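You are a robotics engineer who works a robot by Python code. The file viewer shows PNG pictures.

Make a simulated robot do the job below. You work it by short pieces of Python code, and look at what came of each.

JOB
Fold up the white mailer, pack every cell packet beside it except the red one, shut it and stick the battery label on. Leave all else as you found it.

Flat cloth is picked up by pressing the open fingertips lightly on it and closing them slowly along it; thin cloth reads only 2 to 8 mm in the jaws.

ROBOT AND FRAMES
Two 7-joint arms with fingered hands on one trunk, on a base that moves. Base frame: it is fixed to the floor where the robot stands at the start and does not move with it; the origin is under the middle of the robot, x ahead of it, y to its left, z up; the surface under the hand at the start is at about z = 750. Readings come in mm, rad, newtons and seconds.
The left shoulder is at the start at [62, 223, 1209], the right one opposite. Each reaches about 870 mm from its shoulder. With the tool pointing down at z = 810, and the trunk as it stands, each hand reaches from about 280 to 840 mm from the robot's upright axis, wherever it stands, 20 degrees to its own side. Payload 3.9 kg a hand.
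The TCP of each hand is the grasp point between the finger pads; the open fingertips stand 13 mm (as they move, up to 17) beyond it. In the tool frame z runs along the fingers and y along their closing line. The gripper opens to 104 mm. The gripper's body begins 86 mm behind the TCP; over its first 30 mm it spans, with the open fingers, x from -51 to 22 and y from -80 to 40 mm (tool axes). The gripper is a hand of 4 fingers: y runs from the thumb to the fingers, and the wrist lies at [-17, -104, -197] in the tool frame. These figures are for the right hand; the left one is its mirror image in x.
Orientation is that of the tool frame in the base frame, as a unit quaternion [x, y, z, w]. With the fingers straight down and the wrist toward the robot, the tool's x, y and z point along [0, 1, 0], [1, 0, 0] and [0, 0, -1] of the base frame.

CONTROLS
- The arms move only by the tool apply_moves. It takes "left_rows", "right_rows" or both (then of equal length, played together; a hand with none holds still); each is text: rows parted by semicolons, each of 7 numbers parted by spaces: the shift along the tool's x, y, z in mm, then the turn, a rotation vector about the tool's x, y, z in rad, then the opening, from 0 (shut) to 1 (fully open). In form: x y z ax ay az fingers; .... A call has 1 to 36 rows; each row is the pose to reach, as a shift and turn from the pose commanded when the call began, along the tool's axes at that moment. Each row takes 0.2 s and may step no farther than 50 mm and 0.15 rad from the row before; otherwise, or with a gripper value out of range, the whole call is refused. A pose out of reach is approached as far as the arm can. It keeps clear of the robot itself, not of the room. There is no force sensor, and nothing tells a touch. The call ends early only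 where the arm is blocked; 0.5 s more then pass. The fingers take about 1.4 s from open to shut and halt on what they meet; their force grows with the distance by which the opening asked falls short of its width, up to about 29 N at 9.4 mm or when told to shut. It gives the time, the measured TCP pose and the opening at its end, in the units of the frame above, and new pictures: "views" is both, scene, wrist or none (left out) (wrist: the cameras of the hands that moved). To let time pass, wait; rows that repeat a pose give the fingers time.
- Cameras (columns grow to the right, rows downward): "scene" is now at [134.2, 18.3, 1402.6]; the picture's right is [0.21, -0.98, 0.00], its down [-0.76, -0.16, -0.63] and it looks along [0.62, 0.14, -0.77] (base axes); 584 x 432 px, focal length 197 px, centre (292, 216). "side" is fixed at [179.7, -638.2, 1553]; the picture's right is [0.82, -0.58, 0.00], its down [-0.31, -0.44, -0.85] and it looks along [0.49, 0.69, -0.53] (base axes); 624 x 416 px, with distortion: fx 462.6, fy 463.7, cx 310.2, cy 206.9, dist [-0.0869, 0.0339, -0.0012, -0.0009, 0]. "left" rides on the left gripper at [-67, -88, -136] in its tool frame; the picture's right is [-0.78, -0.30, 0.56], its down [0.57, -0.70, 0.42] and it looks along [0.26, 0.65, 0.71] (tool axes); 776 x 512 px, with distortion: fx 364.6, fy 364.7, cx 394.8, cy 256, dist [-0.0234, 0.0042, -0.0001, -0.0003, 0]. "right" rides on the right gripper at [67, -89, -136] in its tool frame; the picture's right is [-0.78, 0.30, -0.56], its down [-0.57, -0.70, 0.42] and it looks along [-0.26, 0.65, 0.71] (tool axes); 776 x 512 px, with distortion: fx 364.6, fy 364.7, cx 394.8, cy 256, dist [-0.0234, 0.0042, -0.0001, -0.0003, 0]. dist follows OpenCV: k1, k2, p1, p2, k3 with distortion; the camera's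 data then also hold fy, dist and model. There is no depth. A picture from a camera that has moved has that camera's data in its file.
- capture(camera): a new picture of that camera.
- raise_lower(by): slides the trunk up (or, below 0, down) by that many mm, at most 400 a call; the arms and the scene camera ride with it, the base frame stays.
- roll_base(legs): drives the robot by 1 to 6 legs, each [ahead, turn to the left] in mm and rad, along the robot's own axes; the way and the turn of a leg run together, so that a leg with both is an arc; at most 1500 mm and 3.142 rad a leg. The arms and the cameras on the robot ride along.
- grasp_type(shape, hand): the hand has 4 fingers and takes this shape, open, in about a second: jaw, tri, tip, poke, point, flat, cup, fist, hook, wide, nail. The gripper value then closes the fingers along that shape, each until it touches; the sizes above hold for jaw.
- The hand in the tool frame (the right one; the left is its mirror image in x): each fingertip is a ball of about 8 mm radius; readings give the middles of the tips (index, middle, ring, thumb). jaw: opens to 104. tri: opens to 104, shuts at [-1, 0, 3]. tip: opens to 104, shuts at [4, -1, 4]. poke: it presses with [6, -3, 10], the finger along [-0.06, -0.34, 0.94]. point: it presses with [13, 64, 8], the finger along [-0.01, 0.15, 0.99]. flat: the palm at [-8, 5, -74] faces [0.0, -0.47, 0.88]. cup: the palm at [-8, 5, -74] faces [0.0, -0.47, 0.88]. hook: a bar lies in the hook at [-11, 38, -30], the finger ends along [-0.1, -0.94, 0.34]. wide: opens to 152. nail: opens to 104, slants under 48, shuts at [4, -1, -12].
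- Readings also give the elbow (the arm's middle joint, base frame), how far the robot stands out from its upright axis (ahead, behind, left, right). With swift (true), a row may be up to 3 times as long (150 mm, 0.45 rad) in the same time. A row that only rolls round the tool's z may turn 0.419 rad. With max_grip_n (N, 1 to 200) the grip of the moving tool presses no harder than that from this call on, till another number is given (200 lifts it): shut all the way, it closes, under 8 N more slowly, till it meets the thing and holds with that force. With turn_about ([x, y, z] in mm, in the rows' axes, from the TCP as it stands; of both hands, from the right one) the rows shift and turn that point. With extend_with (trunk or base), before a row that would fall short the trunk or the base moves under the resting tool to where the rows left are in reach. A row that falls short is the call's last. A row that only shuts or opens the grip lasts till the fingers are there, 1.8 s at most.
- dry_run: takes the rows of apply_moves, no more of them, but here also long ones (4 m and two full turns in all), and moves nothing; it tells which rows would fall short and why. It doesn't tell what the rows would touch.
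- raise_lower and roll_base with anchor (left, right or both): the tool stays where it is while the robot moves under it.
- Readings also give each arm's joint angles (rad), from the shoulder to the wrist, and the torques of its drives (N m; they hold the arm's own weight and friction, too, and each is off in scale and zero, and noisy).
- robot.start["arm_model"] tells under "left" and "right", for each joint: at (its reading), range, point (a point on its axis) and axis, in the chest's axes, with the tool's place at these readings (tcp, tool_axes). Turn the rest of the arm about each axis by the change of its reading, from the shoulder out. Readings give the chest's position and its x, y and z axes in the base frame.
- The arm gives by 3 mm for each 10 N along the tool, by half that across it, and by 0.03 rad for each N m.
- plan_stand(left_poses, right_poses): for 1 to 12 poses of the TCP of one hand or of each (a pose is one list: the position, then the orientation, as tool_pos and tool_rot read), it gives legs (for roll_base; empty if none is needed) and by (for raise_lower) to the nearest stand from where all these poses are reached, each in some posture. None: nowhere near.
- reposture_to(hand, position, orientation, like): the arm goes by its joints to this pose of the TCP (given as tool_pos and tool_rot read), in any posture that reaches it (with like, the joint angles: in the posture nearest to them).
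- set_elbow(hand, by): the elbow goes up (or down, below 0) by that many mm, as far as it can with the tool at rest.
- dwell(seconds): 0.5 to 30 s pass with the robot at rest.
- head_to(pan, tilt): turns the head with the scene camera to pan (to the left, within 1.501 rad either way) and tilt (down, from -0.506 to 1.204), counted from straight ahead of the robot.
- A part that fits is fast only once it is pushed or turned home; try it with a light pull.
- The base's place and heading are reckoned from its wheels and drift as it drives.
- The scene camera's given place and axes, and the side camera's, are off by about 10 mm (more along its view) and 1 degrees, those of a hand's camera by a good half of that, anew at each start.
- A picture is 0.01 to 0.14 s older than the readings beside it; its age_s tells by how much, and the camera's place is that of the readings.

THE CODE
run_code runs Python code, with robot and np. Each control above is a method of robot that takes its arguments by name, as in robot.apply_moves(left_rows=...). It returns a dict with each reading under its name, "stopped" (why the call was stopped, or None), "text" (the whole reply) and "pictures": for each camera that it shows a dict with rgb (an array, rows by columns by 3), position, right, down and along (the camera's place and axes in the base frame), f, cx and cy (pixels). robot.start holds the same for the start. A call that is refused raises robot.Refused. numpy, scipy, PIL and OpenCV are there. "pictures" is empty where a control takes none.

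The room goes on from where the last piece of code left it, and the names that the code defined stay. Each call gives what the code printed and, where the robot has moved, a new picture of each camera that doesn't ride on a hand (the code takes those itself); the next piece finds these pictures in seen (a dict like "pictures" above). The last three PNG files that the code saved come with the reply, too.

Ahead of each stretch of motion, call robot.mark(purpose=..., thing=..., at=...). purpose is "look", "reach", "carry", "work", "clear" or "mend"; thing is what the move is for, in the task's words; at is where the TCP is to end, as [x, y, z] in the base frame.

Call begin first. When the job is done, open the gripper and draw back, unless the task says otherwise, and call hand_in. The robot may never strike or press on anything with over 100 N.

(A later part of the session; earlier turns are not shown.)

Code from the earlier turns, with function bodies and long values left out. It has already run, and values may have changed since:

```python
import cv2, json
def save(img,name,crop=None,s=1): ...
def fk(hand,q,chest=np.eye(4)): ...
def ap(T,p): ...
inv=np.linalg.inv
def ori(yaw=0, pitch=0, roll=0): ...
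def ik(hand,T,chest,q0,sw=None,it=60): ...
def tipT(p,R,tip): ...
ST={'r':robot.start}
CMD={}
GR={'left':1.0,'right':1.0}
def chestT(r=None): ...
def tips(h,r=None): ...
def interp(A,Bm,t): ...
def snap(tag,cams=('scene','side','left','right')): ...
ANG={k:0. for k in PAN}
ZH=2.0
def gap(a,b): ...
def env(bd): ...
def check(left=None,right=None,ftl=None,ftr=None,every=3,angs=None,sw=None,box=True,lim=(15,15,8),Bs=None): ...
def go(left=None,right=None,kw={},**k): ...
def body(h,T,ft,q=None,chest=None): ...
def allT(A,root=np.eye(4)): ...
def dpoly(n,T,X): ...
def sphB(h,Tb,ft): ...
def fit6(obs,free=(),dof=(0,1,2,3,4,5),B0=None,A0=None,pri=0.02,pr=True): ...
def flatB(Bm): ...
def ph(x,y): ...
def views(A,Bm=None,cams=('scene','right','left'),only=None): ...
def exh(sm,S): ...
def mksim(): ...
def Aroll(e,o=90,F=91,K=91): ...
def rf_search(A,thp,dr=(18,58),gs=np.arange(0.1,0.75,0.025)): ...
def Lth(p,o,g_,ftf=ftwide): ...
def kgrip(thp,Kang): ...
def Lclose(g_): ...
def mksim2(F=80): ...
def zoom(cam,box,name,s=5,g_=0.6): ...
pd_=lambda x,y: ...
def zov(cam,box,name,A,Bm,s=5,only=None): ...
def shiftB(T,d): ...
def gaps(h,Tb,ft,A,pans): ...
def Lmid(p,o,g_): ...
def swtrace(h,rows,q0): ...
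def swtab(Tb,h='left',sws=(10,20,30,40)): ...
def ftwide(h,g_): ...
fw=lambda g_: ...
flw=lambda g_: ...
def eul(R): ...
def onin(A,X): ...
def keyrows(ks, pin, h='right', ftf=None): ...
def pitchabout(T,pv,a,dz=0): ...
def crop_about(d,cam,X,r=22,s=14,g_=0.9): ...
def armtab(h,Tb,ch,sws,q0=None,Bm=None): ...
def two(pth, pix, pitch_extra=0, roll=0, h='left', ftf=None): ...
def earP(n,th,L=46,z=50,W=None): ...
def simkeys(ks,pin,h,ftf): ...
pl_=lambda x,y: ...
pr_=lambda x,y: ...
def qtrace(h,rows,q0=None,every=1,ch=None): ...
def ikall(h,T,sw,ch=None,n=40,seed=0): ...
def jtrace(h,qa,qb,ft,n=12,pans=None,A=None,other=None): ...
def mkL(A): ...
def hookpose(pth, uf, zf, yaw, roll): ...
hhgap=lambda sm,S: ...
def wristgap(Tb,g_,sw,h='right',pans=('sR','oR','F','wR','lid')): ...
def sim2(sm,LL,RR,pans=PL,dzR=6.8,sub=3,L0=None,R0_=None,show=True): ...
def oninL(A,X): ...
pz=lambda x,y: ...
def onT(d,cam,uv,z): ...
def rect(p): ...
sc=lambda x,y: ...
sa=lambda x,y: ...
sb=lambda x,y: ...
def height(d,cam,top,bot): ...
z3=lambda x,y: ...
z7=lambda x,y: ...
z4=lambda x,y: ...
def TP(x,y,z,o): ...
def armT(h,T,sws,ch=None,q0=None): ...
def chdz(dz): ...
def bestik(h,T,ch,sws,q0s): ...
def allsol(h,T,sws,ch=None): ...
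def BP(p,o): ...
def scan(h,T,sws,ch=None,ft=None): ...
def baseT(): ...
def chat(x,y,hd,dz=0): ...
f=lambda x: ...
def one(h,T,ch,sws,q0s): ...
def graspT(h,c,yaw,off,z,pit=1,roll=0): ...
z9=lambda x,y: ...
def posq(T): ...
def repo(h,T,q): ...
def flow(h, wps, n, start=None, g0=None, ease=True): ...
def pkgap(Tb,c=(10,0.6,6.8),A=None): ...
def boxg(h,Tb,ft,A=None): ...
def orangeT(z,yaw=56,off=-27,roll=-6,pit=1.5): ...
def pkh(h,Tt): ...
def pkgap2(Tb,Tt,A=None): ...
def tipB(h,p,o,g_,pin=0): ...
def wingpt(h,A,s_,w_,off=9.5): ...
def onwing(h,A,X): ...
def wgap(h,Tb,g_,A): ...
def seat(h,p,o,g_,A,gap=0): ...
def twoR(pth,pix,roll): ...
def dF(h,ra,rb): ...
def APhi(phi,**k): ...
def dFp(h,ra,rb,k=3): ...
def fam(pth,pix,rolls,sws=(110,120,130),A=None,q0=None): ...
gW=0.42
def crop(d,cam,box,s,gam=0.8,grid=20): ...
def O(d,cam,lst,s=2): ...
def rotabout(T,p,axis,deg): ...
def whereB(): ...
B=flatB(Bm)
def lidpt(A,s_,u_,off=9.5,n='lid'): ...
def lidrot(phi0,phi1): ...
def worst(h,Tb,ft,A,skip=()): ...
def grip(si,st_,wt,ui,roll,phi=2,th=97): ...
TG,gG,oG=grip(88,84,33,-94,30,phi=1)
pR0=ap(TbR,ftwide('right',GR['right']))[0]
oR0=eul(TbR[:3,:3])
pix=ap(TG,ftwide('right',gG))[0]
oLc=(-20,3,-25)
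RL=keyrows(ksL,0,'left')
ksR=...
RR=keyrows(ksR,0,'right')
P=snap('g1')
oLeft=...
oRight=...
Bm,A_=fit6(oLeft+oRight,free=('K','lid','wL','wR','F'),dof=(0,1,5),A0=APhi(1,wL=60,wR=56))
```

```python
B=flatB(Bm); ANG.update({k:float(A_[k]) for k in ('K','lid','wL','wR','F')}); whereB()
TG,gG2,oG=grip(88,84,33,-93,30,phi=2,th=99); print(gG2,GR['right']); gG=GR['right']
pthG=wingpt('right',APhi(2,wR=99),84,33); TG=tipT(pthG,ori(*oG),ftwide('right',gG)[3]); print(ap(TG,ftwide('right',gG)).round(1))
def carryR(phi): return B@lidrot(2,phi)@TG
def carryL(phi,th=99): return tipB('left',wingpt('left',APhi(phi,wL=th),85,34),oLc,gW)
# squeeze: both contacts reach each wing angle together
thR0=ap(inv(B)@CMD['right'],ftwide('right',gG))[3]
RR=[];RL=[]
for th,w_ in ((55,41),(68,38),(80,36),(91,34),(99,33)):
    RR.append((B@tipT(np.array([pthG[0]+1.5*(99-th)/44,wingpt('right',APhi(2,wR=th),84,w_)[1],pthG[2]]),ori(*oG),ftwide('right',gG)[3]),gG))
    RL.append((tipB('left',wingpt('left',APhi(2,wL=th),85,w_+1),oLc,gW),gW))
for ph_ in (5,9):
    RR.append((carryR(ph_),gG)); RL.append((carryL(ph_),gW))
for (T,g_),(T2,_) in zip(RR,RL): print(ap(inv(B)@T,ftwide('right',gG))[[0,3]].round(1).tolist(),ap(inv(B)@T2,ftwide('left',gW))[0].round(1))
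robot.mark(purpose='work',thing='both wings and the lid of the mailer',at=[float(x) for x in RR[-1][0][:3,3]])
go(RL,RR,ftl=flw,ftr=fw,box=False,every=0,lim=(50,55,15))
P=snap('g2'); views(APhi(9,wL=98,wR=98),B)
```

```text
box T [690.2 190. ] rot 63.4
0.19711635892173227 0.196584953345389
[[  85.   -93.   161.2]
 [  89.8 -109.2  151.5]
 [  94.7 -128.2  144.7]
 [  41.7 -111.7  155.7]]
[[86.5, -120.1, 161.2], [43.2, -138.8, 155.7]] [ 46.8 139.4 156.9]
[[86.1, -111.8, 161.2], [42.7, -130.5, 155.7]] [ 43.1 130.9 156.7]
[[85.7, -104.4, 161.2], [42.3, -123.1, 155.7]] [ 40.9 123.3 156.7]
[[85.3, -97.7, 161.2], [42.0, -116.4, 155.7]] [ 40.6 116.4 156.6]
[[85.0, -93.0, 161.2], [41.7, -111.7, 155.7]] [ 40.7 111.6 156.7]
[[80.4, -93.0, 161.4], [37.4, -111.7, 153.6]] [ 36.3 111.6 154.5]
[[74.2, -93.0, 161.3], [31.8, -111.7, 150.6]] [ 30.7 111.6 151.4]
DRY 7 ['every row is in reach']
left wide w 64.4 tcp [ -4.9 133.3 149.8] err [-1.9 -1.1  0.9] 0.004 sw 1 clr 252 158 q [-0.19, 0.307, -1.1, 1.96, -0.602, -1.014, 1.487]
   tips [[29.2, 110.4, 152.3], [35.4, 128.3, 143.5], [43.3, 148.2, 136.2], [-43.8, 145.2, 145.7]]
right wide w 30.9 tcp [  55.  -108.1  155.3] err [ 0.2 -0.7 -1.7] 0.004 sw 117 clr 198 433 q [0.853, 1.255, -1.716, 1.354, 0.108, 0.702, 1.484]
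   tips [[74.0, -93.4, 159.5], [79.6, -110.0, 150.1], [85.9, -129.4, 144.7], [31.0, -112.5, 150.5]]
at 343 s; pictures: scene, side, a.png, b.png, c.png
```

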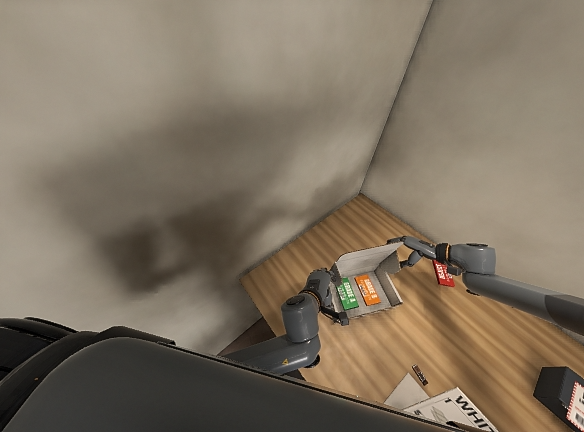

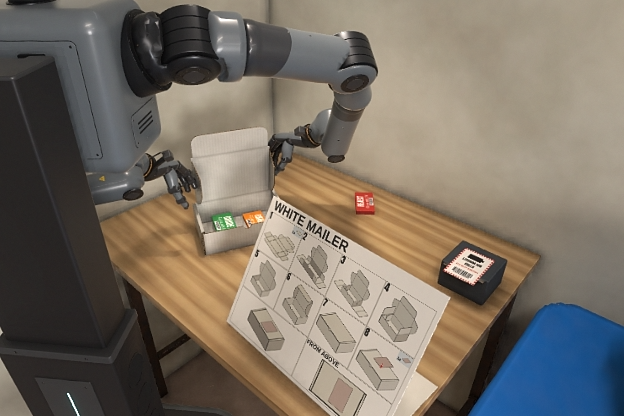

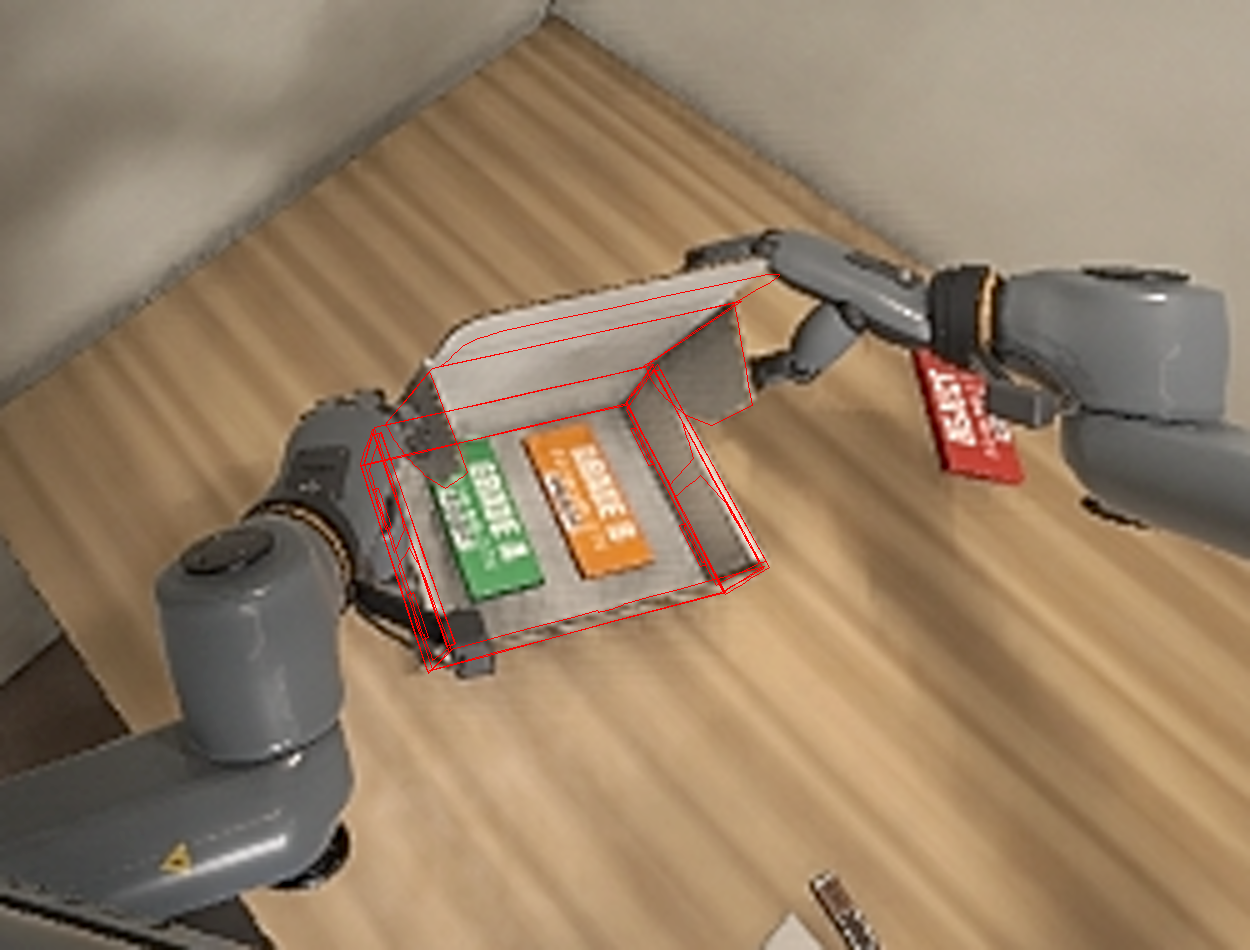

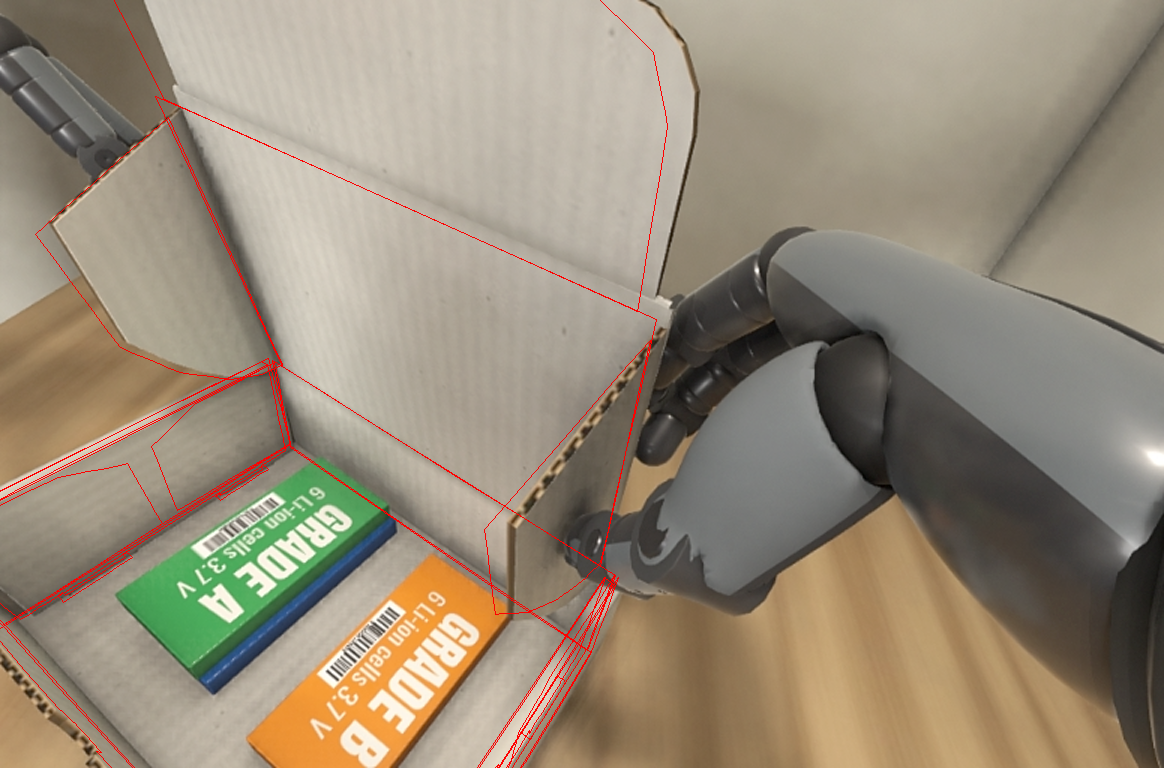

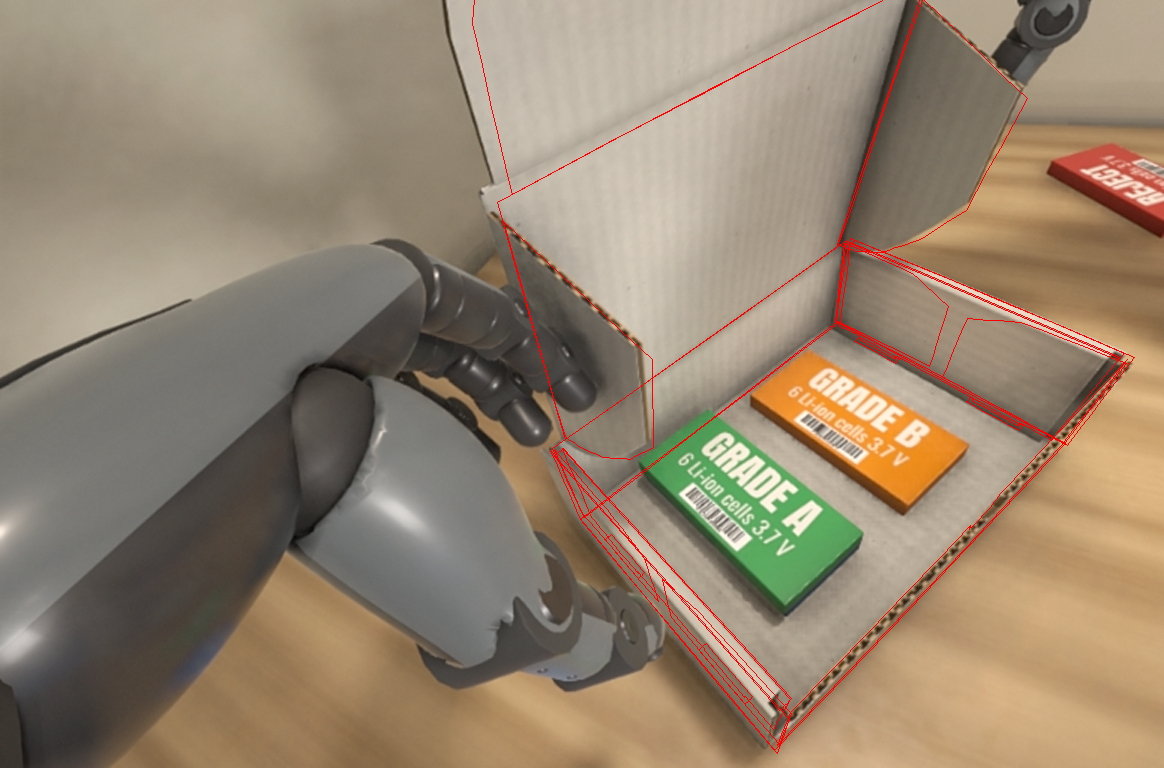

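```python
phs=(13,18,23,28,33,38,42,44)
RR=[(shiftB(carryR(p),(0,1.5,0)),gG) for p in phs]; RL=[(carryL(p),gW) for p in phs]
robot.mark(purpose='work',thing='lid of the mailer, wings into the box',at=[float(x) for x in RR[-1][0][:3,3]])
go(RL,RR,ftl=flw,ftr=fw,box=False,every=0,lim=(50,55,15))
P=snap('g3'); views(APhi(42,wL=96,wR=96),B)
```

```text
DRY 8 ['every row is in reach']
left wide w 63.9 tcp [-39.  135.5 106.9] err [ 0.6  1.1 -0.2] 0.005 sw -5 clr 231 172 q [-0.239, 0.293, -1.147, 1.826, -0.744, -0.918, 1.62]
   tips [[-6.1, 112.7, 108.8], [1.3, 130.4, 100.7], [9.3, 150.3, 93.3], [-77.9, 147.5, 102.7]]
right wide w 27.4 tcp [  10.8 -106.2  130.4] err [ 0.2 -0.3  2.4] 0.005 sw 114 clr 104 519 q [0.353, 1.154, -1.33, 1.264, 0.435, 1.045, 0.668]
   tips [[25.3, -90.1, 146.9], [32.7, -108.8, 139.9], [37.8, -127.9, 134.5], [-2.4, -110.7, 113.2]]
at 345 s; pictures: scene, side, a.png, b.png, c.png
```

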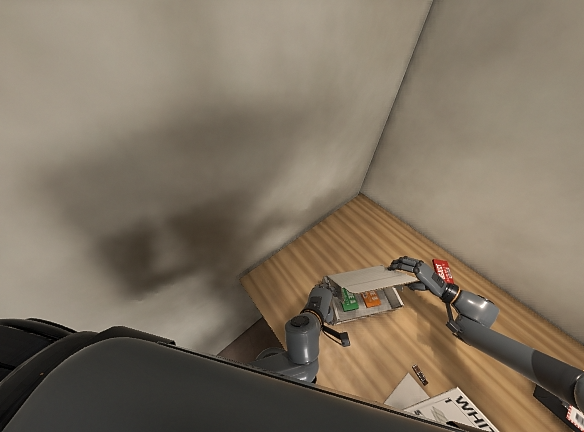

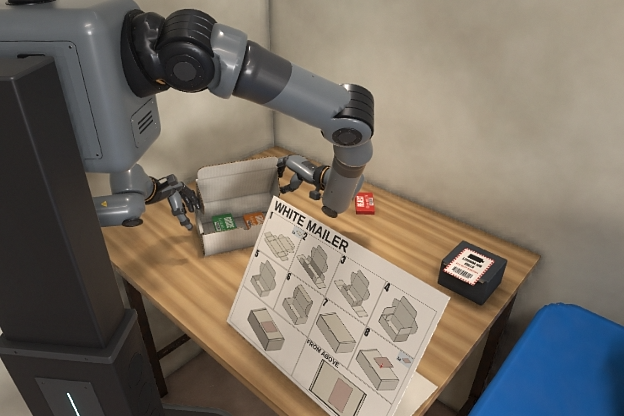

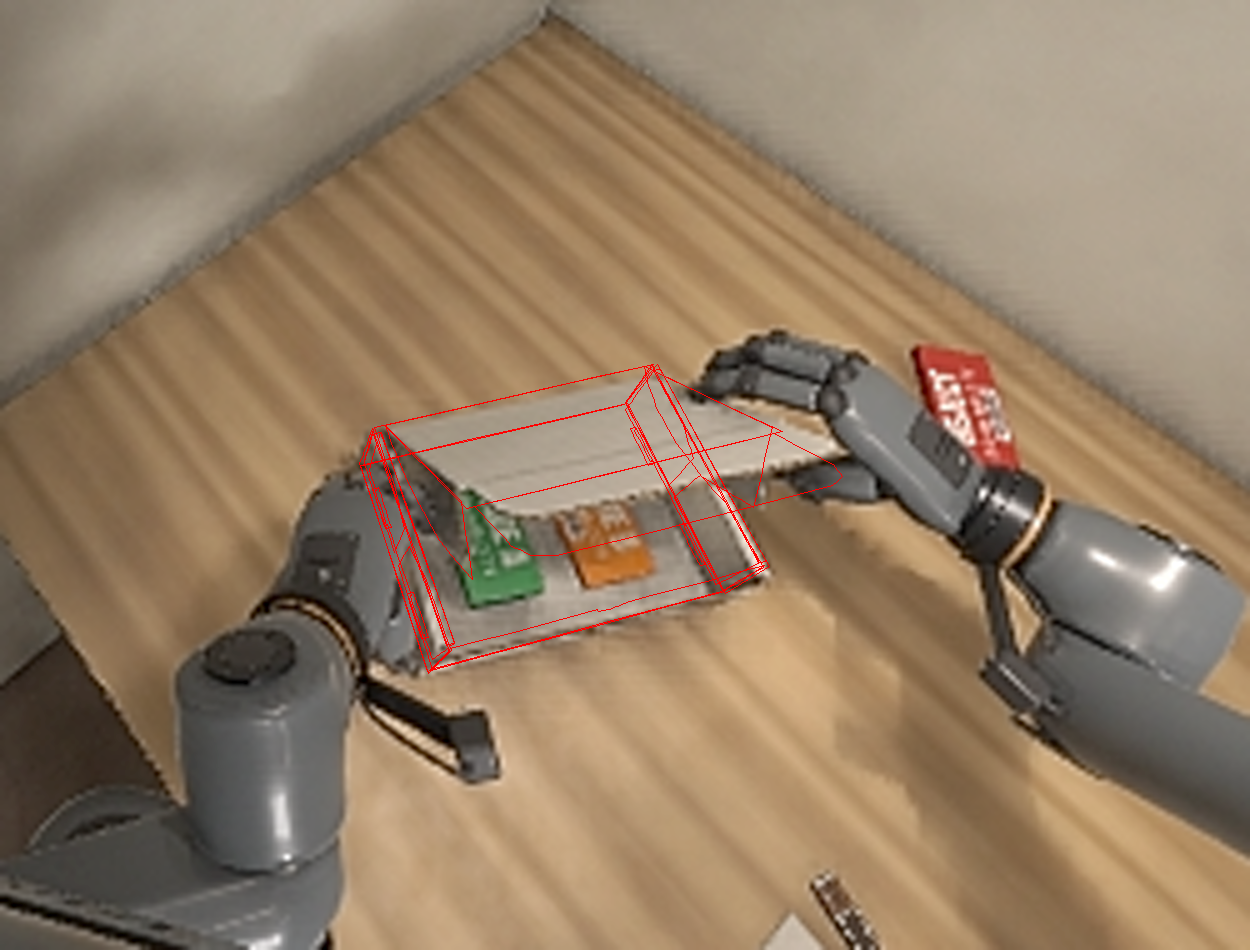

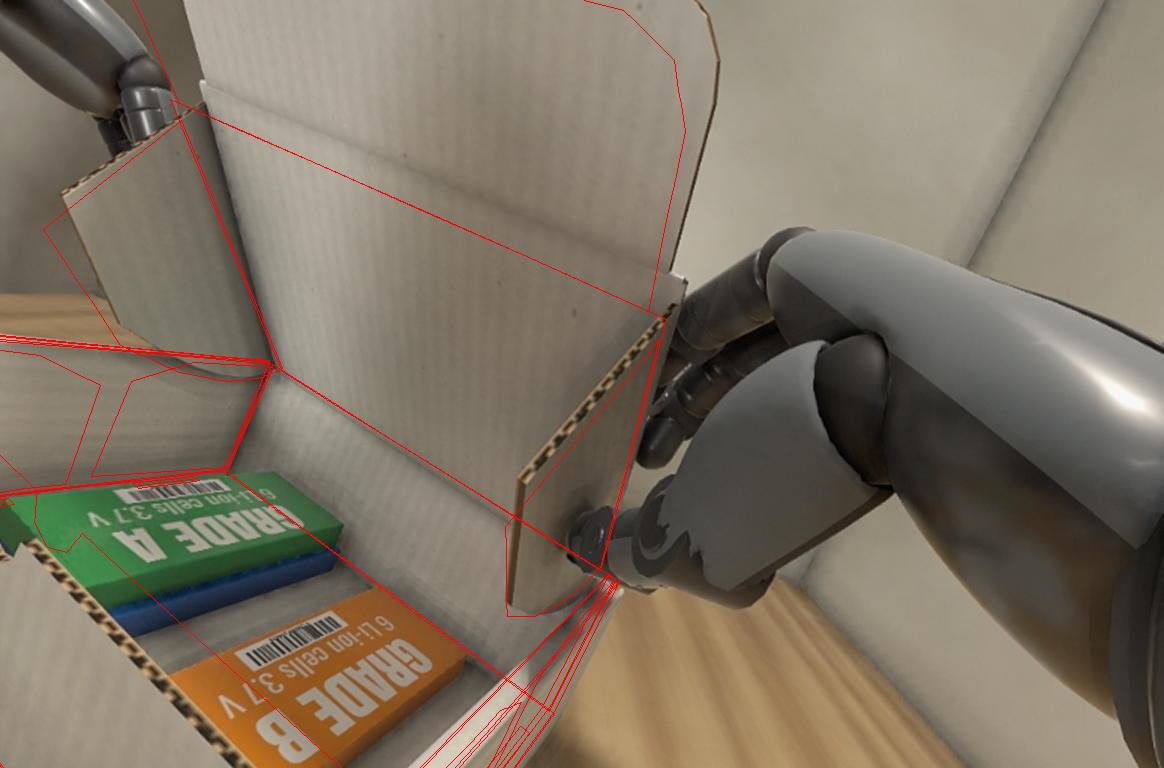

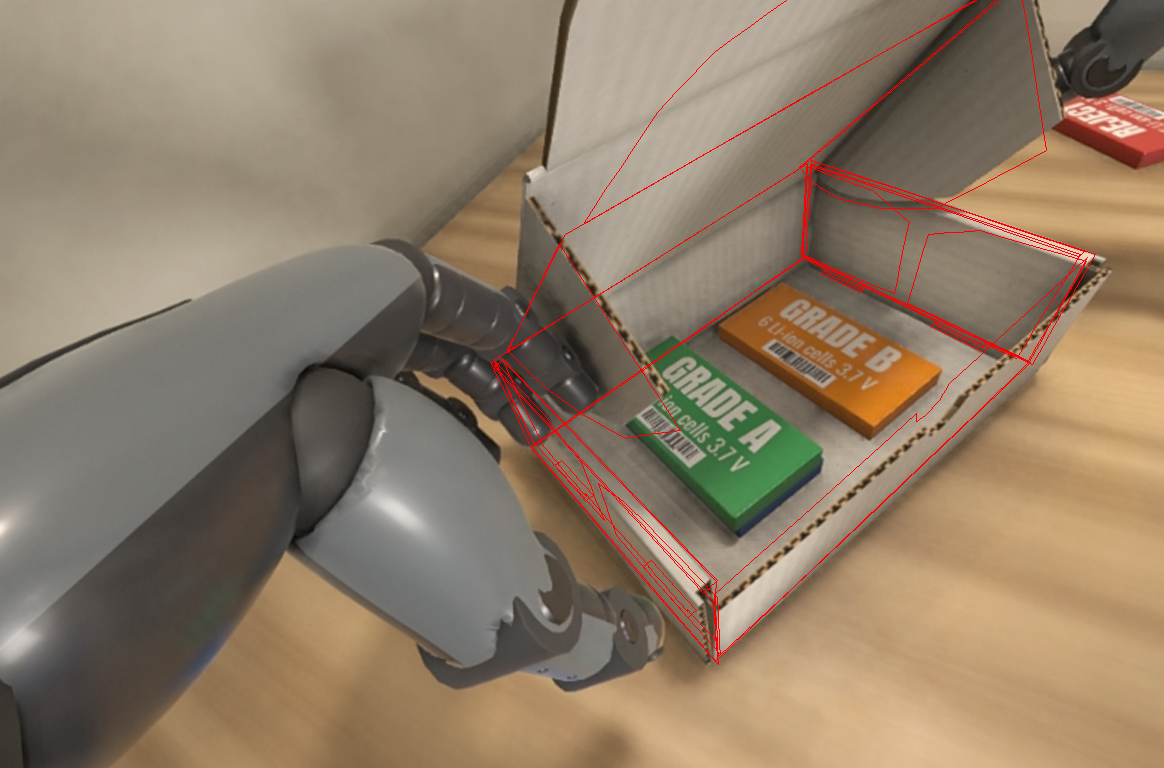

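```python
save(cv2.resize(P['left']['rgb'],None,fx=2,fy=2,interpolation=cv2.INTER_CUBIC),'a.png')
save(cv2.resize(P['right']['rgb'],None,fx=2,fy=2,interpolation=cv2.INTER_CUBIC),'b.png')
print(ST['r']['right_fingertips'],ST['r']['right_joint torques'])
```

```text
[[9.7, 25.1, 4.2], [-11.2, 20.9, 3.7], [-30.9, 16.1, 0.6], [-0.8, -22.0, 2.7]] [8.11, 5.74, 3.29, 0.2, -0.45, 0.36, 0.03]
at 345 s; pictures: a.png, b.png
```

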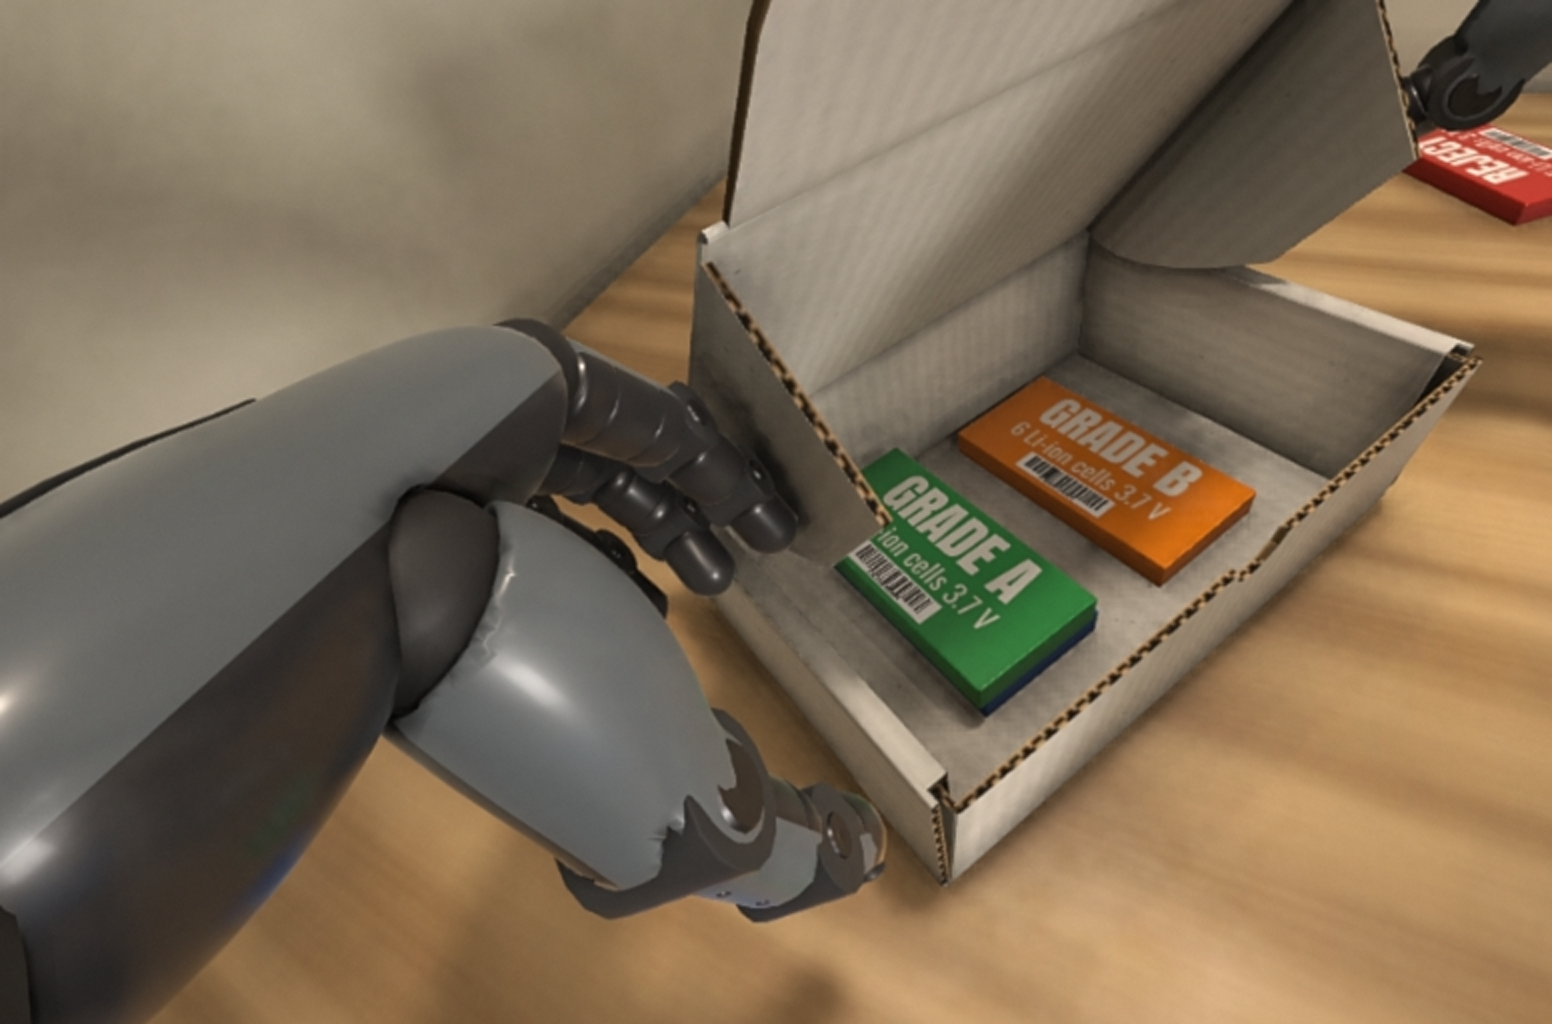

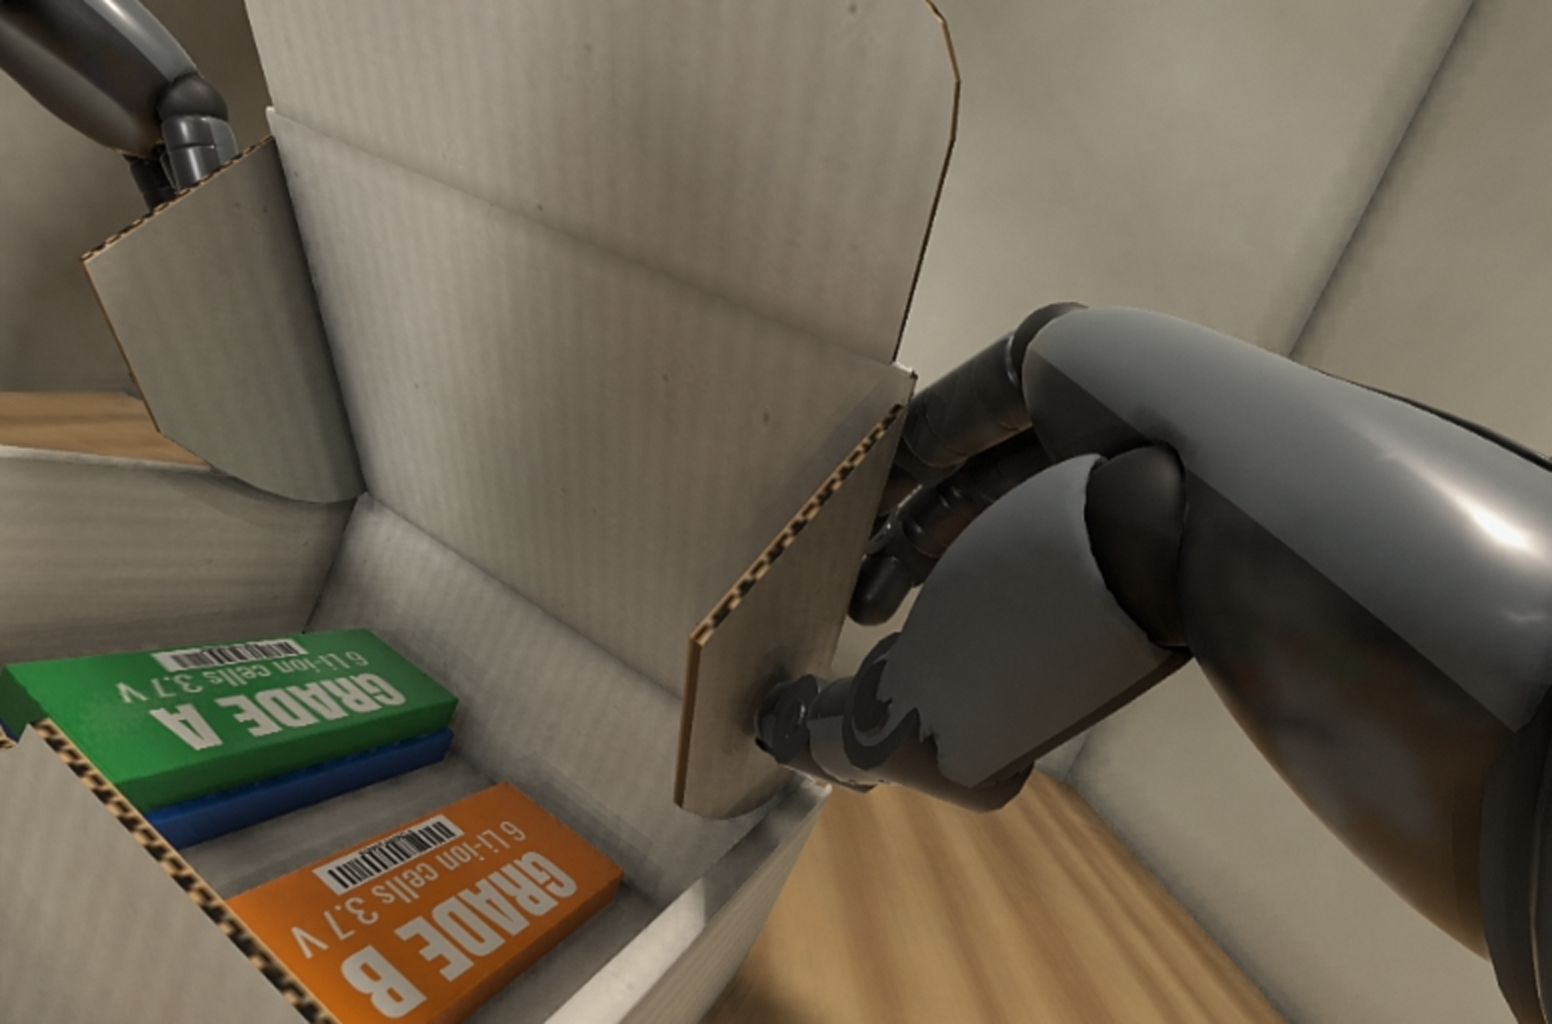

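```python
oLeft=O(P,'left',[('lid',(294,107.5),(706,236)),('wL',(286,107.5),(710,264)),('wL',(267,169),(884,524)),('wL',(213,169),(833,566)),('lid',(146,-107.5),(1090,231)),('F',(-146.5,115.5),(952,808)),('floor',(-75.5,115.5),(948,882)),('wR',(267,-169),(1415,157)),('wR',(213,-169),(1275,260)),('F',(-146.5,-115.5),(1478,359))])
oRight=O(P,'right',[('lid',(294,-107.5),(911,372)),('lid',(294,107.5),(272,108)),('wL',(286,107.5),(270,138)),('wL',(267,169),(84,260)),('wL',(213,169),(159,432)),('lid',(146,107.5),(364,494)),('wR',(267,-169),(695,640)),('wR',(286,-107.5),(899,406)),('wR',(213,-169),(680,804)),('F',(-146.5,-10.5),(38,724))])
Bm,A_=fit6(oLeft+oRight,free=('K','lid','wL','wR','F'),dof=(0,1,5),A0=APhi(36,wL=97,wR=95)); print('phi',A_['K']+A_['lid']-90)
Bx,Ax=fit6(oLeft+oRight,free=('K','lid','wL','wR','F'),dof=(0,1,2,3,4,5),B0=Bm,A0=A_)
for h in ('left','right'): print(h,ap(inv(Bm),tips(h)).round(1).tolist(),onwing(h,A_,ap(inv(Bm),tips(h))[[0,3]]))
L=dpoly('lid',allT(A_)['lid'],ap(inv(Bm),tips('right')))[1]; print(np.c_[L[:,0]-146.5,L[:,1],ZH-L[:,2]].round(1))
```

```text
pose [-2.   0.6  0.   0.   0.  -1.6] {'K': 91.4, 'lid': 34.1, 'wL': 97.3, 'wR': 94.8, 'F': 85.1} res [ 0.1  4.  -3.1  2.1  3.2  2.7 -0.1  0.9 -3.2 -0.7  3.2  3.8  0.8 -1.5  6.3  0.   1.8 -0.2  2.9  0.8 -0.3  2.4 -0.7  2.8  4.   2.  -0.2 -1.3  1.7 -1.7  3.7  0.3  1.1 -3.4  0.8  2.2 -0.2 -3.4  3.4
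 -5.4]
phi 35.49969562661471
pose [-0.1  0.6 -0.6  0.2 -0.9 -0. ] {'K': 90.3, 'lid': 34.6, 'wL': 97.3, 'wR': 94.7, 'F': 86.5} res [ 0.7  2.6 -2.7  0.7  3.2  2.2 -0.6  0.4 -3.6 -0.7  2.1  4.3  0.2 -0.2  6.2  0.8  1.4  0.2  0.1  3.4 -0.4  3.1 -0.7  1.6  4.   0.9 -0.2 -2.   2.  -2.6  4.1 -0.9  0.5 -2.   0.7  2.8 -0.5 -3.   3.2
 -1.9]
left [[-7.3, 112.0, 108.8], [-0.4, 129.9, 100.7], [7.1, 149.9, 93.3], [-80.0, 144.8, 102.7]] [[76.1, 43.9, 10.1], [113.3, 102.1, 50.6]]
right [[29.8, -89.9, 146.9], [37.7, -108.4, 139.9], [43.3, -127.4, 134.5], [2.7, -111.3, 113.2]] [[85.6, -5.9, -18.2], [73.9, 33.8, 6.7]]
[[  85.6  -89.9    7.4]
 [  75.3 -108.4    9.8]
 [  67.6 -127.4   11.2]
 [  73.9 -111.3  -34.2]]
at 345 s; pictures: none, as the robot has not moved
```

```python
B=flatB(Bm); ANG.update({k:float(A_[k]) for k in ('K','lid','wL','wR','F')}); ANG['K']=90.8; ANG['lid']=34.7; whereB()
ch=chestT(); qR=np.array(ST['r']['right_joint angles']); qL=np.array(ST['r']['left_joint angles'])
print('hinge',ap(allT(ANG)['lid'],np.array([146.5,0,ZH])))
A43=APhi(43,wR=89,wL=89)
for si in (62,74):
  for roll in (12,22,32):
    pth=(-33,-108,82.5); pix=lidpt(A43,si,-91,7.4); o,g_=twoR(pth,pix,roll); Tb=tipT(pth,ori(*o),ftwide('right',g_)[3])
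    S=sphB('right',Tb,ftwide('right',g_)); Ts=allT(A43)
    dw=dpoly('sR',Ts['sR'],S[:,:3])[0]-S[:,3]-1.25; dg=dpoly('wR',Ts['wR'],S[:,:3])[0]-S[:,3]-1.25; dl=dpoly('lid',Ts['lid'],S[:,:3])[0]-S[:,3]-1.25
    q,e=ik('right',B@Tb,ch,qR,114); en=env(body('right',B@Tb,ftwide('right',g_),q,ch))
    tk=min(gaps('right',Tb,ftwide('right',g_),APhi(45,tuck=t),('tuck',))[0]['tuck'] for t in range(0,111,10))
    print(si,np.round(o),round(g_,2),'wall',dw[35:40].round(1),'wing',dg[35:40].round(1),'lid',dl[[7,8,9,19,29]].round(1),'tuck',tk,'card',en[0],q.round(2))
def tuckpt(A,c,u_,off=8.5): return ap(allT(A)['tuck'],np.array([294+c,u_,ZH-off]))
for th in (0,30,60,90,108): print(th,tuckpt(APhi(45,tuck=th),46,0).round(1))
```

```text
box T [688.8 188.5] rot 61.8
hinge [74.2  0.  72.9]
62 [12. 30. 12.] 0.43 wall [23.9 15.1  8.9  3.6 -1.1] wing [-5.6 -4.6 -3.3 -1.5  0.6] lid [ 4.5  1.3 -1.9 -0.2 18.4] tuck (3.5, 43) card 65 [ 0.2  1.3 -1.2  1.7  0.8  0.5  0.3]
62 [18. 30. 22.] 0.43 wall [23.5 14.7  8.4  3.2 -1.1] wing [ 0.3 -1.8 -2.3 -1.5  0.6] lid [ 4.7  1.4 -1.9 -1.9 15.3] tuck (13.8, 33) card 90 [ 0.3  1.2 -1.3  1.5  0.5  0.7  0.8]
62 [24. 32. 32.] 0.43 wall [22.2 13.7  7.7  2.6 -1.1] wing [ 5.8  1.5 -0.8 -1.2  0.6] lid [ 4.8  1.5 -1.9 -3.5 10.7] tuck (22.7, 34) card 108 [ 0.4  1.1 -1.4  1.2  0.3  0.9  1.1]
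74 [16. 38. 12.] 0.42 wall [21.3 13.2  7.6  2.9 -1.1] wing [-2.4 -1.5 -1.2 -0.5  0.6] lid [ 3.3  0.7 -1.9  0.4 18.3] tuck (3.9, 44) card 58 [ 0.1  1.2 -1.1  1.6  0.7  0.7  0.4]
74 [23. 39. 22.] 0.42 wall [21.  12.9  7.2  2.5 -1.1] wing [ 2.9  0.9 -0.4 -0.5  0.6] lid [ 3.6  0.9 -1.9 -0.8 14.8] tuck (17.8, 34) card 83 [ 0.3  1.2 -1.3  1.4  0.5  0.9  0.8]
74 [33. 41. 32.] 0.42 wall [20.1 11.9  6.5  2.  -1.1] wing [ 8.4  3.9  1.  -0.2  0.6] lid [ 3.9  1.  -1.9 -1.8  9.4] tuck (26.1, 35) card 101 [ 0.4  1.1 -1.4  1.1  0.4  1.2  1.1]
0 [-56.7   0.  215.7]
30 [-72.4   0.  197.3]
60 [-76.8   0.  173.4]
90 [-68.7   0.  150.6]
108 [-58.6   0.  140. ]
at 345 s; pictures: none, as the robot has not moved
```

```python
pthP=np.array((-37,-108,82.5)); pixP=lidpt(APhi(42.5),66,-91,7.4); oP,gP=twoR(pthP,pixP,24); TP_=tipT(pthP,ori(*oP),ftwide('right',gP)[3]); print(np.round(oP),gP)
qP,_=ik('right',B@TP_,ch,qR,114); bdR=body('right',B@TP_,ftwide('right',gP),qP,ch)
gT=0.36
def twoL(A,c,a,yaw,roll,g_,ut=3):
    # thumb on the tuck, pitch such that the nearest finger just touches the lid
    pth=tuckpt(A,c,ut)
    def f(p):
        Tb=tipT(pth,ori(yaw,p,roll),ftwide('left',g_)[3]); L=dpoly('lid',allT(A)['lid'],ap(Tb,ftwide('left',g_))[:3])[1]; return (ZH-L[:,2]).min()-a,Tb,L
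    from scipy.optimize import brentq
    p=brentq(lambda p:f(p)[0],-60,70); return p,f(p)[1],f(p)[2]
for yaw,roll in ((-25,0),(-35,0),(-35,-12),(-45,-10)):
    q=qL.copy(); print('yaw',yaw,'roll',roll)
    for phi,th in ((43,0),(45,60),(45,90),(45,108),(56,108),(67,106)):
        A=APhi(phi,tuck=th,wL=89,wR=89); p,Tb,L=twoL(A,45,7.6,yaw,roll,gT)
        if p<0: Tb=tipT(tuckpt(A,45,3),ori(yaw,0,roll),ftwide('left',gT)[3])
        for t in (0.33,0.66,1): q,e=ik('left',interp(fk('left',q,ch)[0],B@Tb,t),ch,q,5)
        bd=body('left',B@Tb,ftwide('left',gT),q,ch)
        print('  ',phi,th,'pitch %.0f'%p,'a',(294-L[:,0]).round(0),'gap',(ZH-L[:,2]).round(0),'e%.0f'%e,q.round(1),env(bd)[:2],gap(bd,bdR),worst('left',Tb,ftwide('left',gT),A,skip=(8,9,18,19,38,39)))
```

```text
[20. 32. 24.] 0.45262045570794507
yaw -25 roll 0
   43 0 pitch -41 a [20. 27. 32.] gap [ 8. 14. 24.] e0 [ 0.3 -0.3 -1.1  1.4 -0.4 -1.6  1.2] (124, 188) (76, 'iT', 'i0') (6.0, 'tuck', 37)
   45 60 pitch 1 a [14. 20. 24.] gap [ 8. 14. 23.] e0 [ 0.3 -0.3 -1.2  1.4 -0.5 -1.5  1.3] (87, 189) (64, 'i1', 'i0') (8.5, 'lid', 7)
   45 90 pitch 13 a [23. 29. 32.] gap [ 8. 14. 23.] e0 [ 0.2 -0.2 -1.3  1.3 -0.7 -1.4  1.4] (60, 190) (63, 'iT', 'i2') (7.5, 'lid', 7)
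   45 108 pitch 14 a [36. 43. 46.] gap [ 8. 14. 23.] e0 [ 0.2 -0.2 -1.3  1.3 -0.8 -1.4  1.4] (67, 190) (55, 'iT', 'i2') (7.4, 'lid', 7)
   56 108 pitch 23 a [38. 45. 50.] gap [ 8. 13. 20.] e0 [ 0.2 -0.2 -1.4  1.1 -1.  -1.3  1.6] (48, 190) (60, 'iT', 'iT') (7.2, 'tuck', 37)
   67 106 pitch 31 a [38. 47. 52.] gap [ 8. 11. 17.] e0 [ 0.2 -0.3 -1.4  0.9 -1.2 -1.3  1.8] (39, 190) (67, 'iT', 'iT') (6.9, 'tuck', 37)
yaw -35 roll 0
   43 0 pitch -37 a [15. 24. 31.] gap [ 8. 16. 29.] e0 [ 0.3 -0.3 -1.1  1.5 -0.4 -1.5  1. ] (134, 189) (68, 'iT', 'i0') (6.0, 'tuck', 37)
   45 60 pitch 7 a [ 2. 11. 17.] gap [ 8. 16. 28.] e0 [ 0.2 -0.2 -1.3  1.4 -0.6 -1.4  1.2] (73, 190) (62, 'i2', 'i0') (8.1, 'lid', 7)
   45 90 pitch 22 a [ 9. 17. 22.] gap [ 8. 16. 27.] e0 [ 0.2 -0.1 -1.3  1.4 -0.9 -1.2  1.4] (49, 190) (64, 'i2', 'i0') (6.5, 'tuck', 7)
   45 108 pitch 23 a [22. 31. 36.] gap [ 8. 16. 27.] e0 [ 0.2 -0.1 -1.3  1.3 -0.9 -1.2  1.4] (58, 190) (57, 'iT', 'i1') (6.4, 'lid', 7)
   56 108 pitch 28 a [26. 36. 43.] gap [ 8. 15. 24.] e0 [ 0.1 -0.1 -1.3  1.2 -1.1 -1.1  1.6] (44, 191) (62, 'iT', 'i2') (7.2, 'lid', 7)
   67 106 pitch 35 a [29. 40. 48.] gap [ 8. 13. 20.] e0 [ 0.1 -0.2 -1.4  1.  -1.3 -1.1  1.8] (36, 191) (65, 'iT', 't2') (6.8, 'tuck', 37)
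yaw -35 roll -12
   43 0 pitch -36 a [ 9. 21. 31.] gap [ 8. 13. 23.] e0 [ 0.2 -0.2 -1.1  1.6 -0.3 -1.4  1.1] (159, 189) (69, 'iT', 'i0') (7.1, 'tuck', 37)
   45 60 pitch 5 a [ 4. 15. 24.] gap [ 8. 13. 21.] e0 [ 0.2 -0.1 -1.2  1.6 -0.5 -1.2  1.2] (104, 190) (63, 'i2', 'i0') (8.8, 'tuck', 7)
   45 90 pitch 17 a [14. 26. 34.] gap [ 8. 13. 21.] e0 [ 0.1 -0.1 -1.3  1.5 -0.8 -1.1  1.5] (80, 189) (63, 'iT', 'i1') (7.8, 'lid', 7)
   45 108 pitch 18 a [28. 39. 48.] gap [ 8. 13. 21.] e0 [ 0.1 -0.1 -1.3  1.4 -0.8 -1.   1.5] (86, 187) (56, 'iT', 'i2') (6.6, 'tuck', 37)
   56 108 pitch 24 a [33. 45. 55.] gap [ 8. 11. 16.] e0 [ 0.1 -0.1 -1.3  1.3 -1.  -1.   1.7] (68, 190) (60, 'iT', 'iT') (5.5, 'tuck', 37)
   67 106 pitch 31 a [36. 48. 59.] gap [ 8.  9. 12.] e0 [ 0.1 -0.1 -1.3  1.2 -1.2 -1.   2. ] (53, 191) (67, 'iT', 'iT') (2.5, 'lid', 29)
yaw -45 roll -10
   43 0 pitch -30 a [ 2. 15. 27.] gap [ 8. 16. 28.] e0 [ 0.3 -0.2 -1.1  1.6 -0.2 -1.3  0.9] (157, 189) (64, 'iT', 'i0') (7.2, 'tuck', 37)
   45 60 pitch 12 a [-9.  4. 14.] gap [ 8. 16. 26.] e0 [ 0.1 -0.1 -1.2  1.6 -0.5 -1.1  1.1] (94, 187) (63, 'i2', 'palm') (11.0, 'tuck', 37)
   45 90 pitch 26 a [-1. 12. 22.] gap [ 8. 16. 26.] e0 [ 0.1  0.  -1.3  1.5 -0.9 -0.9  1.5] (81, 179) (66, 'iT', 'i0') (8.7, 'lid', 7)
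   45 108 pitch 27 a [13. 26. 36.] gap [ 8. 16. 26.] e0 [ 0.1  0.  -1.2  1.4 -1.  -0.9  1.5] (87, 178) (60, 'iT', 'i1') (6.8, 'lid', 7)
   56 108 pitch 30 a [20. 34. 46.] gap [ 8. 13. 21.] e0 [ 0.1  0.  -1.3  1.3 -1.2 -0.8  1.7] (73, 181) (64, 'mT', 'iT') (5.6, 'tuck', 37)
   67 106 pitch 35 a [25. 40. 53.] gap [ 8. 10. 15.] e0 [ 0.1 -0.  -1.3  1.2 -1.4 -0.8  1.9] (62, 185) (64, 'iT', 't2') (4.7, 'tuck', 37)
at 345 s; pictures: none, as the robot has not moved
```

```python
TbR=inv(B)@CMD['right']; TbL=inv(B)@CMD['left']; gG=GR['right']
RR=[(B@lidrot(35.5,p)@TbR,gG) for p in (39.5,43)]
pL=ap(TbL,ftwide('left',gW))[0]; oLn=eul(TbL[:3,:3])
RL=[(tipB('left',ap(lidrot(35.5,p),pL),oLn,gW),gW) for p in (39.5,43)]
T1=inv(B)@RR[-1][0]; X1=ap(T1,ftwide('right',gG)); o1=eul(T1[:3,:3]); print('after carry',X1[[0,3]].round(1),o1)
# the commanded index lies about 5 mm deeper than it stands; keep that lead
pixC=lidpt(APhi(45),66,-91,6.5)
def k2(pth,pix,roll,n): o,g_=twoR(pth,pix,roll); return (np.array(pix,float),o,g_,n)
ksR=[(X1[0],o1,gG,0),k2(X1[3]+[0,-9,0],X1[0]+[0,-2,0],16,1),k2((-24,-122,95),0.5*(X1[0]+pixC),20,2),k2((-39,-119,90),pixC,24,2),k2((-39,-108,88),pixC,24,2)]
print([(np.round(k[1]),round(k[2],2)) for k in ksR])
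RR+=keyrows(ksR,0,'right')
A42=APhi(42,wL=89,wR=89)
oT=(-35,0,-13); Tpre=tipB('left',tuckpt(A42,45,3,21),oT,gT,3)
p1=ap(lidrot(35.5,43),pL)
RL+=[(tipB('left',p1+[0,10,0],oLn,gW),gW)]
RL+=flow('left',[(tipB('left',p1+[4,26,50],(-26,3,-22),gW),gW),(tipB('left',(12,112,232),(-31,1,-17),gT),gT),(tipB('left',(12,40,256),(-34,0,-14),gT),gT),(Tpre,gT)],10,start=RL[-1][0],g0=gW)
for T,g_ in RR[2:]: print('R',ap(inv(B)@T,ftwide('right',g_))[[0,3]].round(0).tolist(),worst('right',inv(B)@T,ftwide('right',g_),A42,skip=(8,9,18,19)))
for T,g_ in RL[2:]: print('L',ap(inv(B)@T,ftwide('left',g_))[[0,3]].round(0).tolist(),[worst('left',inv(B)@T,ftwide('left',g_),APhi(p,wL=89,wR=89)) for p in (38,44)])
check(RL,RR,ftl=flw,ftr=fw,box=False,every=3,lim=(50,55,15))
```

```text
after carry [[  19.8  -91.3  136. ]
 [  -3.7 -110.8   99.6]] (np.float64(33.9), np.float64(51.2), np.float64(8.5))
[(array([34., 51.,  8.]), 0.2), (array([51., 47., 16.]), 0.22), (array([34., 31., 20.]), 0.33), (array([25., 24., 24.]), 0.44), (array([17., 27., 24.]), 0.42)]
left max step 39 mm 0.094 rad
R [[20.0, -93.0, 136.0], [-4.0, -120.0, 100.0]] (-0.3, 'lid', 7)
R [[23.0, -92.0, 133.0], [-13.0, -122.0, 96.0]] (0.5, 'lid', 7)
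R [[26.0, -91.0, 130.0], [-24.0, -122.0, 95.0]] (1.1, 'lid', 7)
R [[29.0, -91.0, 127.0], [-31.0, -121.0, 92.0]] (1.3, 'lid', 7)
R [[32.0, -91.0, 124.0], [-39.0, -119.0, 90.0]] (1.4, 'lid', 7)
R [[32.0, -91.0, 124.0], [-39.0, -113.0, 89.0]] (1.1, 'lid', 7)
R [[32.0, -91.0, 124.0], [-39.0, -108.0, 88.0]] (-0.7, 'wR', 37)
L [[-11.0, 121.0, 99.0], [-85.0, 154.0, 92.0]] [(3.2, 'wL', 9), (3.3, 'wL', 9)]
L [[-10.0, 129.0, 115.0], [-83.0, 166.0, 109.0]] [(12.0, 'wL', 9), (12.2, 'wL', 9)]
L [[-7.0, 137.0, 148.0], [-76.0, 180.0, 142.0]] [(19.8, 'wL', 9), (20.0, 'wL', 9)]
L [[1.0, 132.0, 184.0], [-63.0, 176.0, 180.0]] [(17.5, 'lid', 9), (25.6, 'wL', 9)]
L [[10.0, 120.0, 219.0], [-49.0, 165.0, 216.0]] [(32.9, 'lid', 9), (47.7, 'lid', 9)]
L [[12.0, 102.0, 239.0], [-44.0, 148.0, 237.0]] [(37.5, 'tuck', 39), (45.9, 'tuck', 39)]
L [[12.0, 65.0, 253.0], [-42.0, 112.0, 252.0]] [(16.4, 'tuck', 39), (35.5, 'tuck', 39)]
L [[12.0, 27.0, 255.0], [-42.0, 76.0, 255.0]] [(13.8, 'tuck', 39), (36.0, 'tuck', 39)]
L [[12.0, -7.0, 249.0], [-41.0, 41.0, 248.0]] [(9.6, 'tuck', 39), (31.3, 'tuck', 39)]
L [[12.0, -34.0, 237.0], [-41.0, 15.0, 237.0]] [(2.4, 'tuck', 39), (23.2, 'tuck', 39)]
L [[12.0, -46.0, 230.0], [-41.0, 3.0, 229.0]] [(-2.3, 'tuck', 39), (18.0, 'tuck', 39)]
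 2 hh(204, iT, iT) | l e0 sw-5 j6 -0.9 j7 1.7 env(191, 170, 76.0)  | r e0 sw108 j6 1.5 j7 0.9 env(99, 187, 91.1) 
 5 hh(216, iT, iT) | l e0 sw7 j6 -1.1 j7 1.3 env(240, 128, 165.5)  | r e0 sw117 j6 0.9 j7 1.0 env(131, 236, 83.4) 
 8 hh(178, iT, i1) | l e0 sw11 j6 -1.5 j7 1.1 env(231, 133, 225.2)  | r e0 sw116 j6 0.7 j7 0.9 env(99, 275, 79.5) 
11 hh(87, iT, i0) | l e0 sw11 j6 -1.4 j7 1.1 env(181, 161, 223.6)  | r e0 sw116 j6 0.7 j7 0.9 env(99, 275, 79.5) 
12 hh(73, iT, i0) | l e0 sw12 j6 -1.4 j7 1.1 env(174, 164, 216.3)  | r e0 sw116 j6 0.7 j7 0.9 env(99, 275, 79.5)
at 345 s; pictures: none, as the robot has not moved
```

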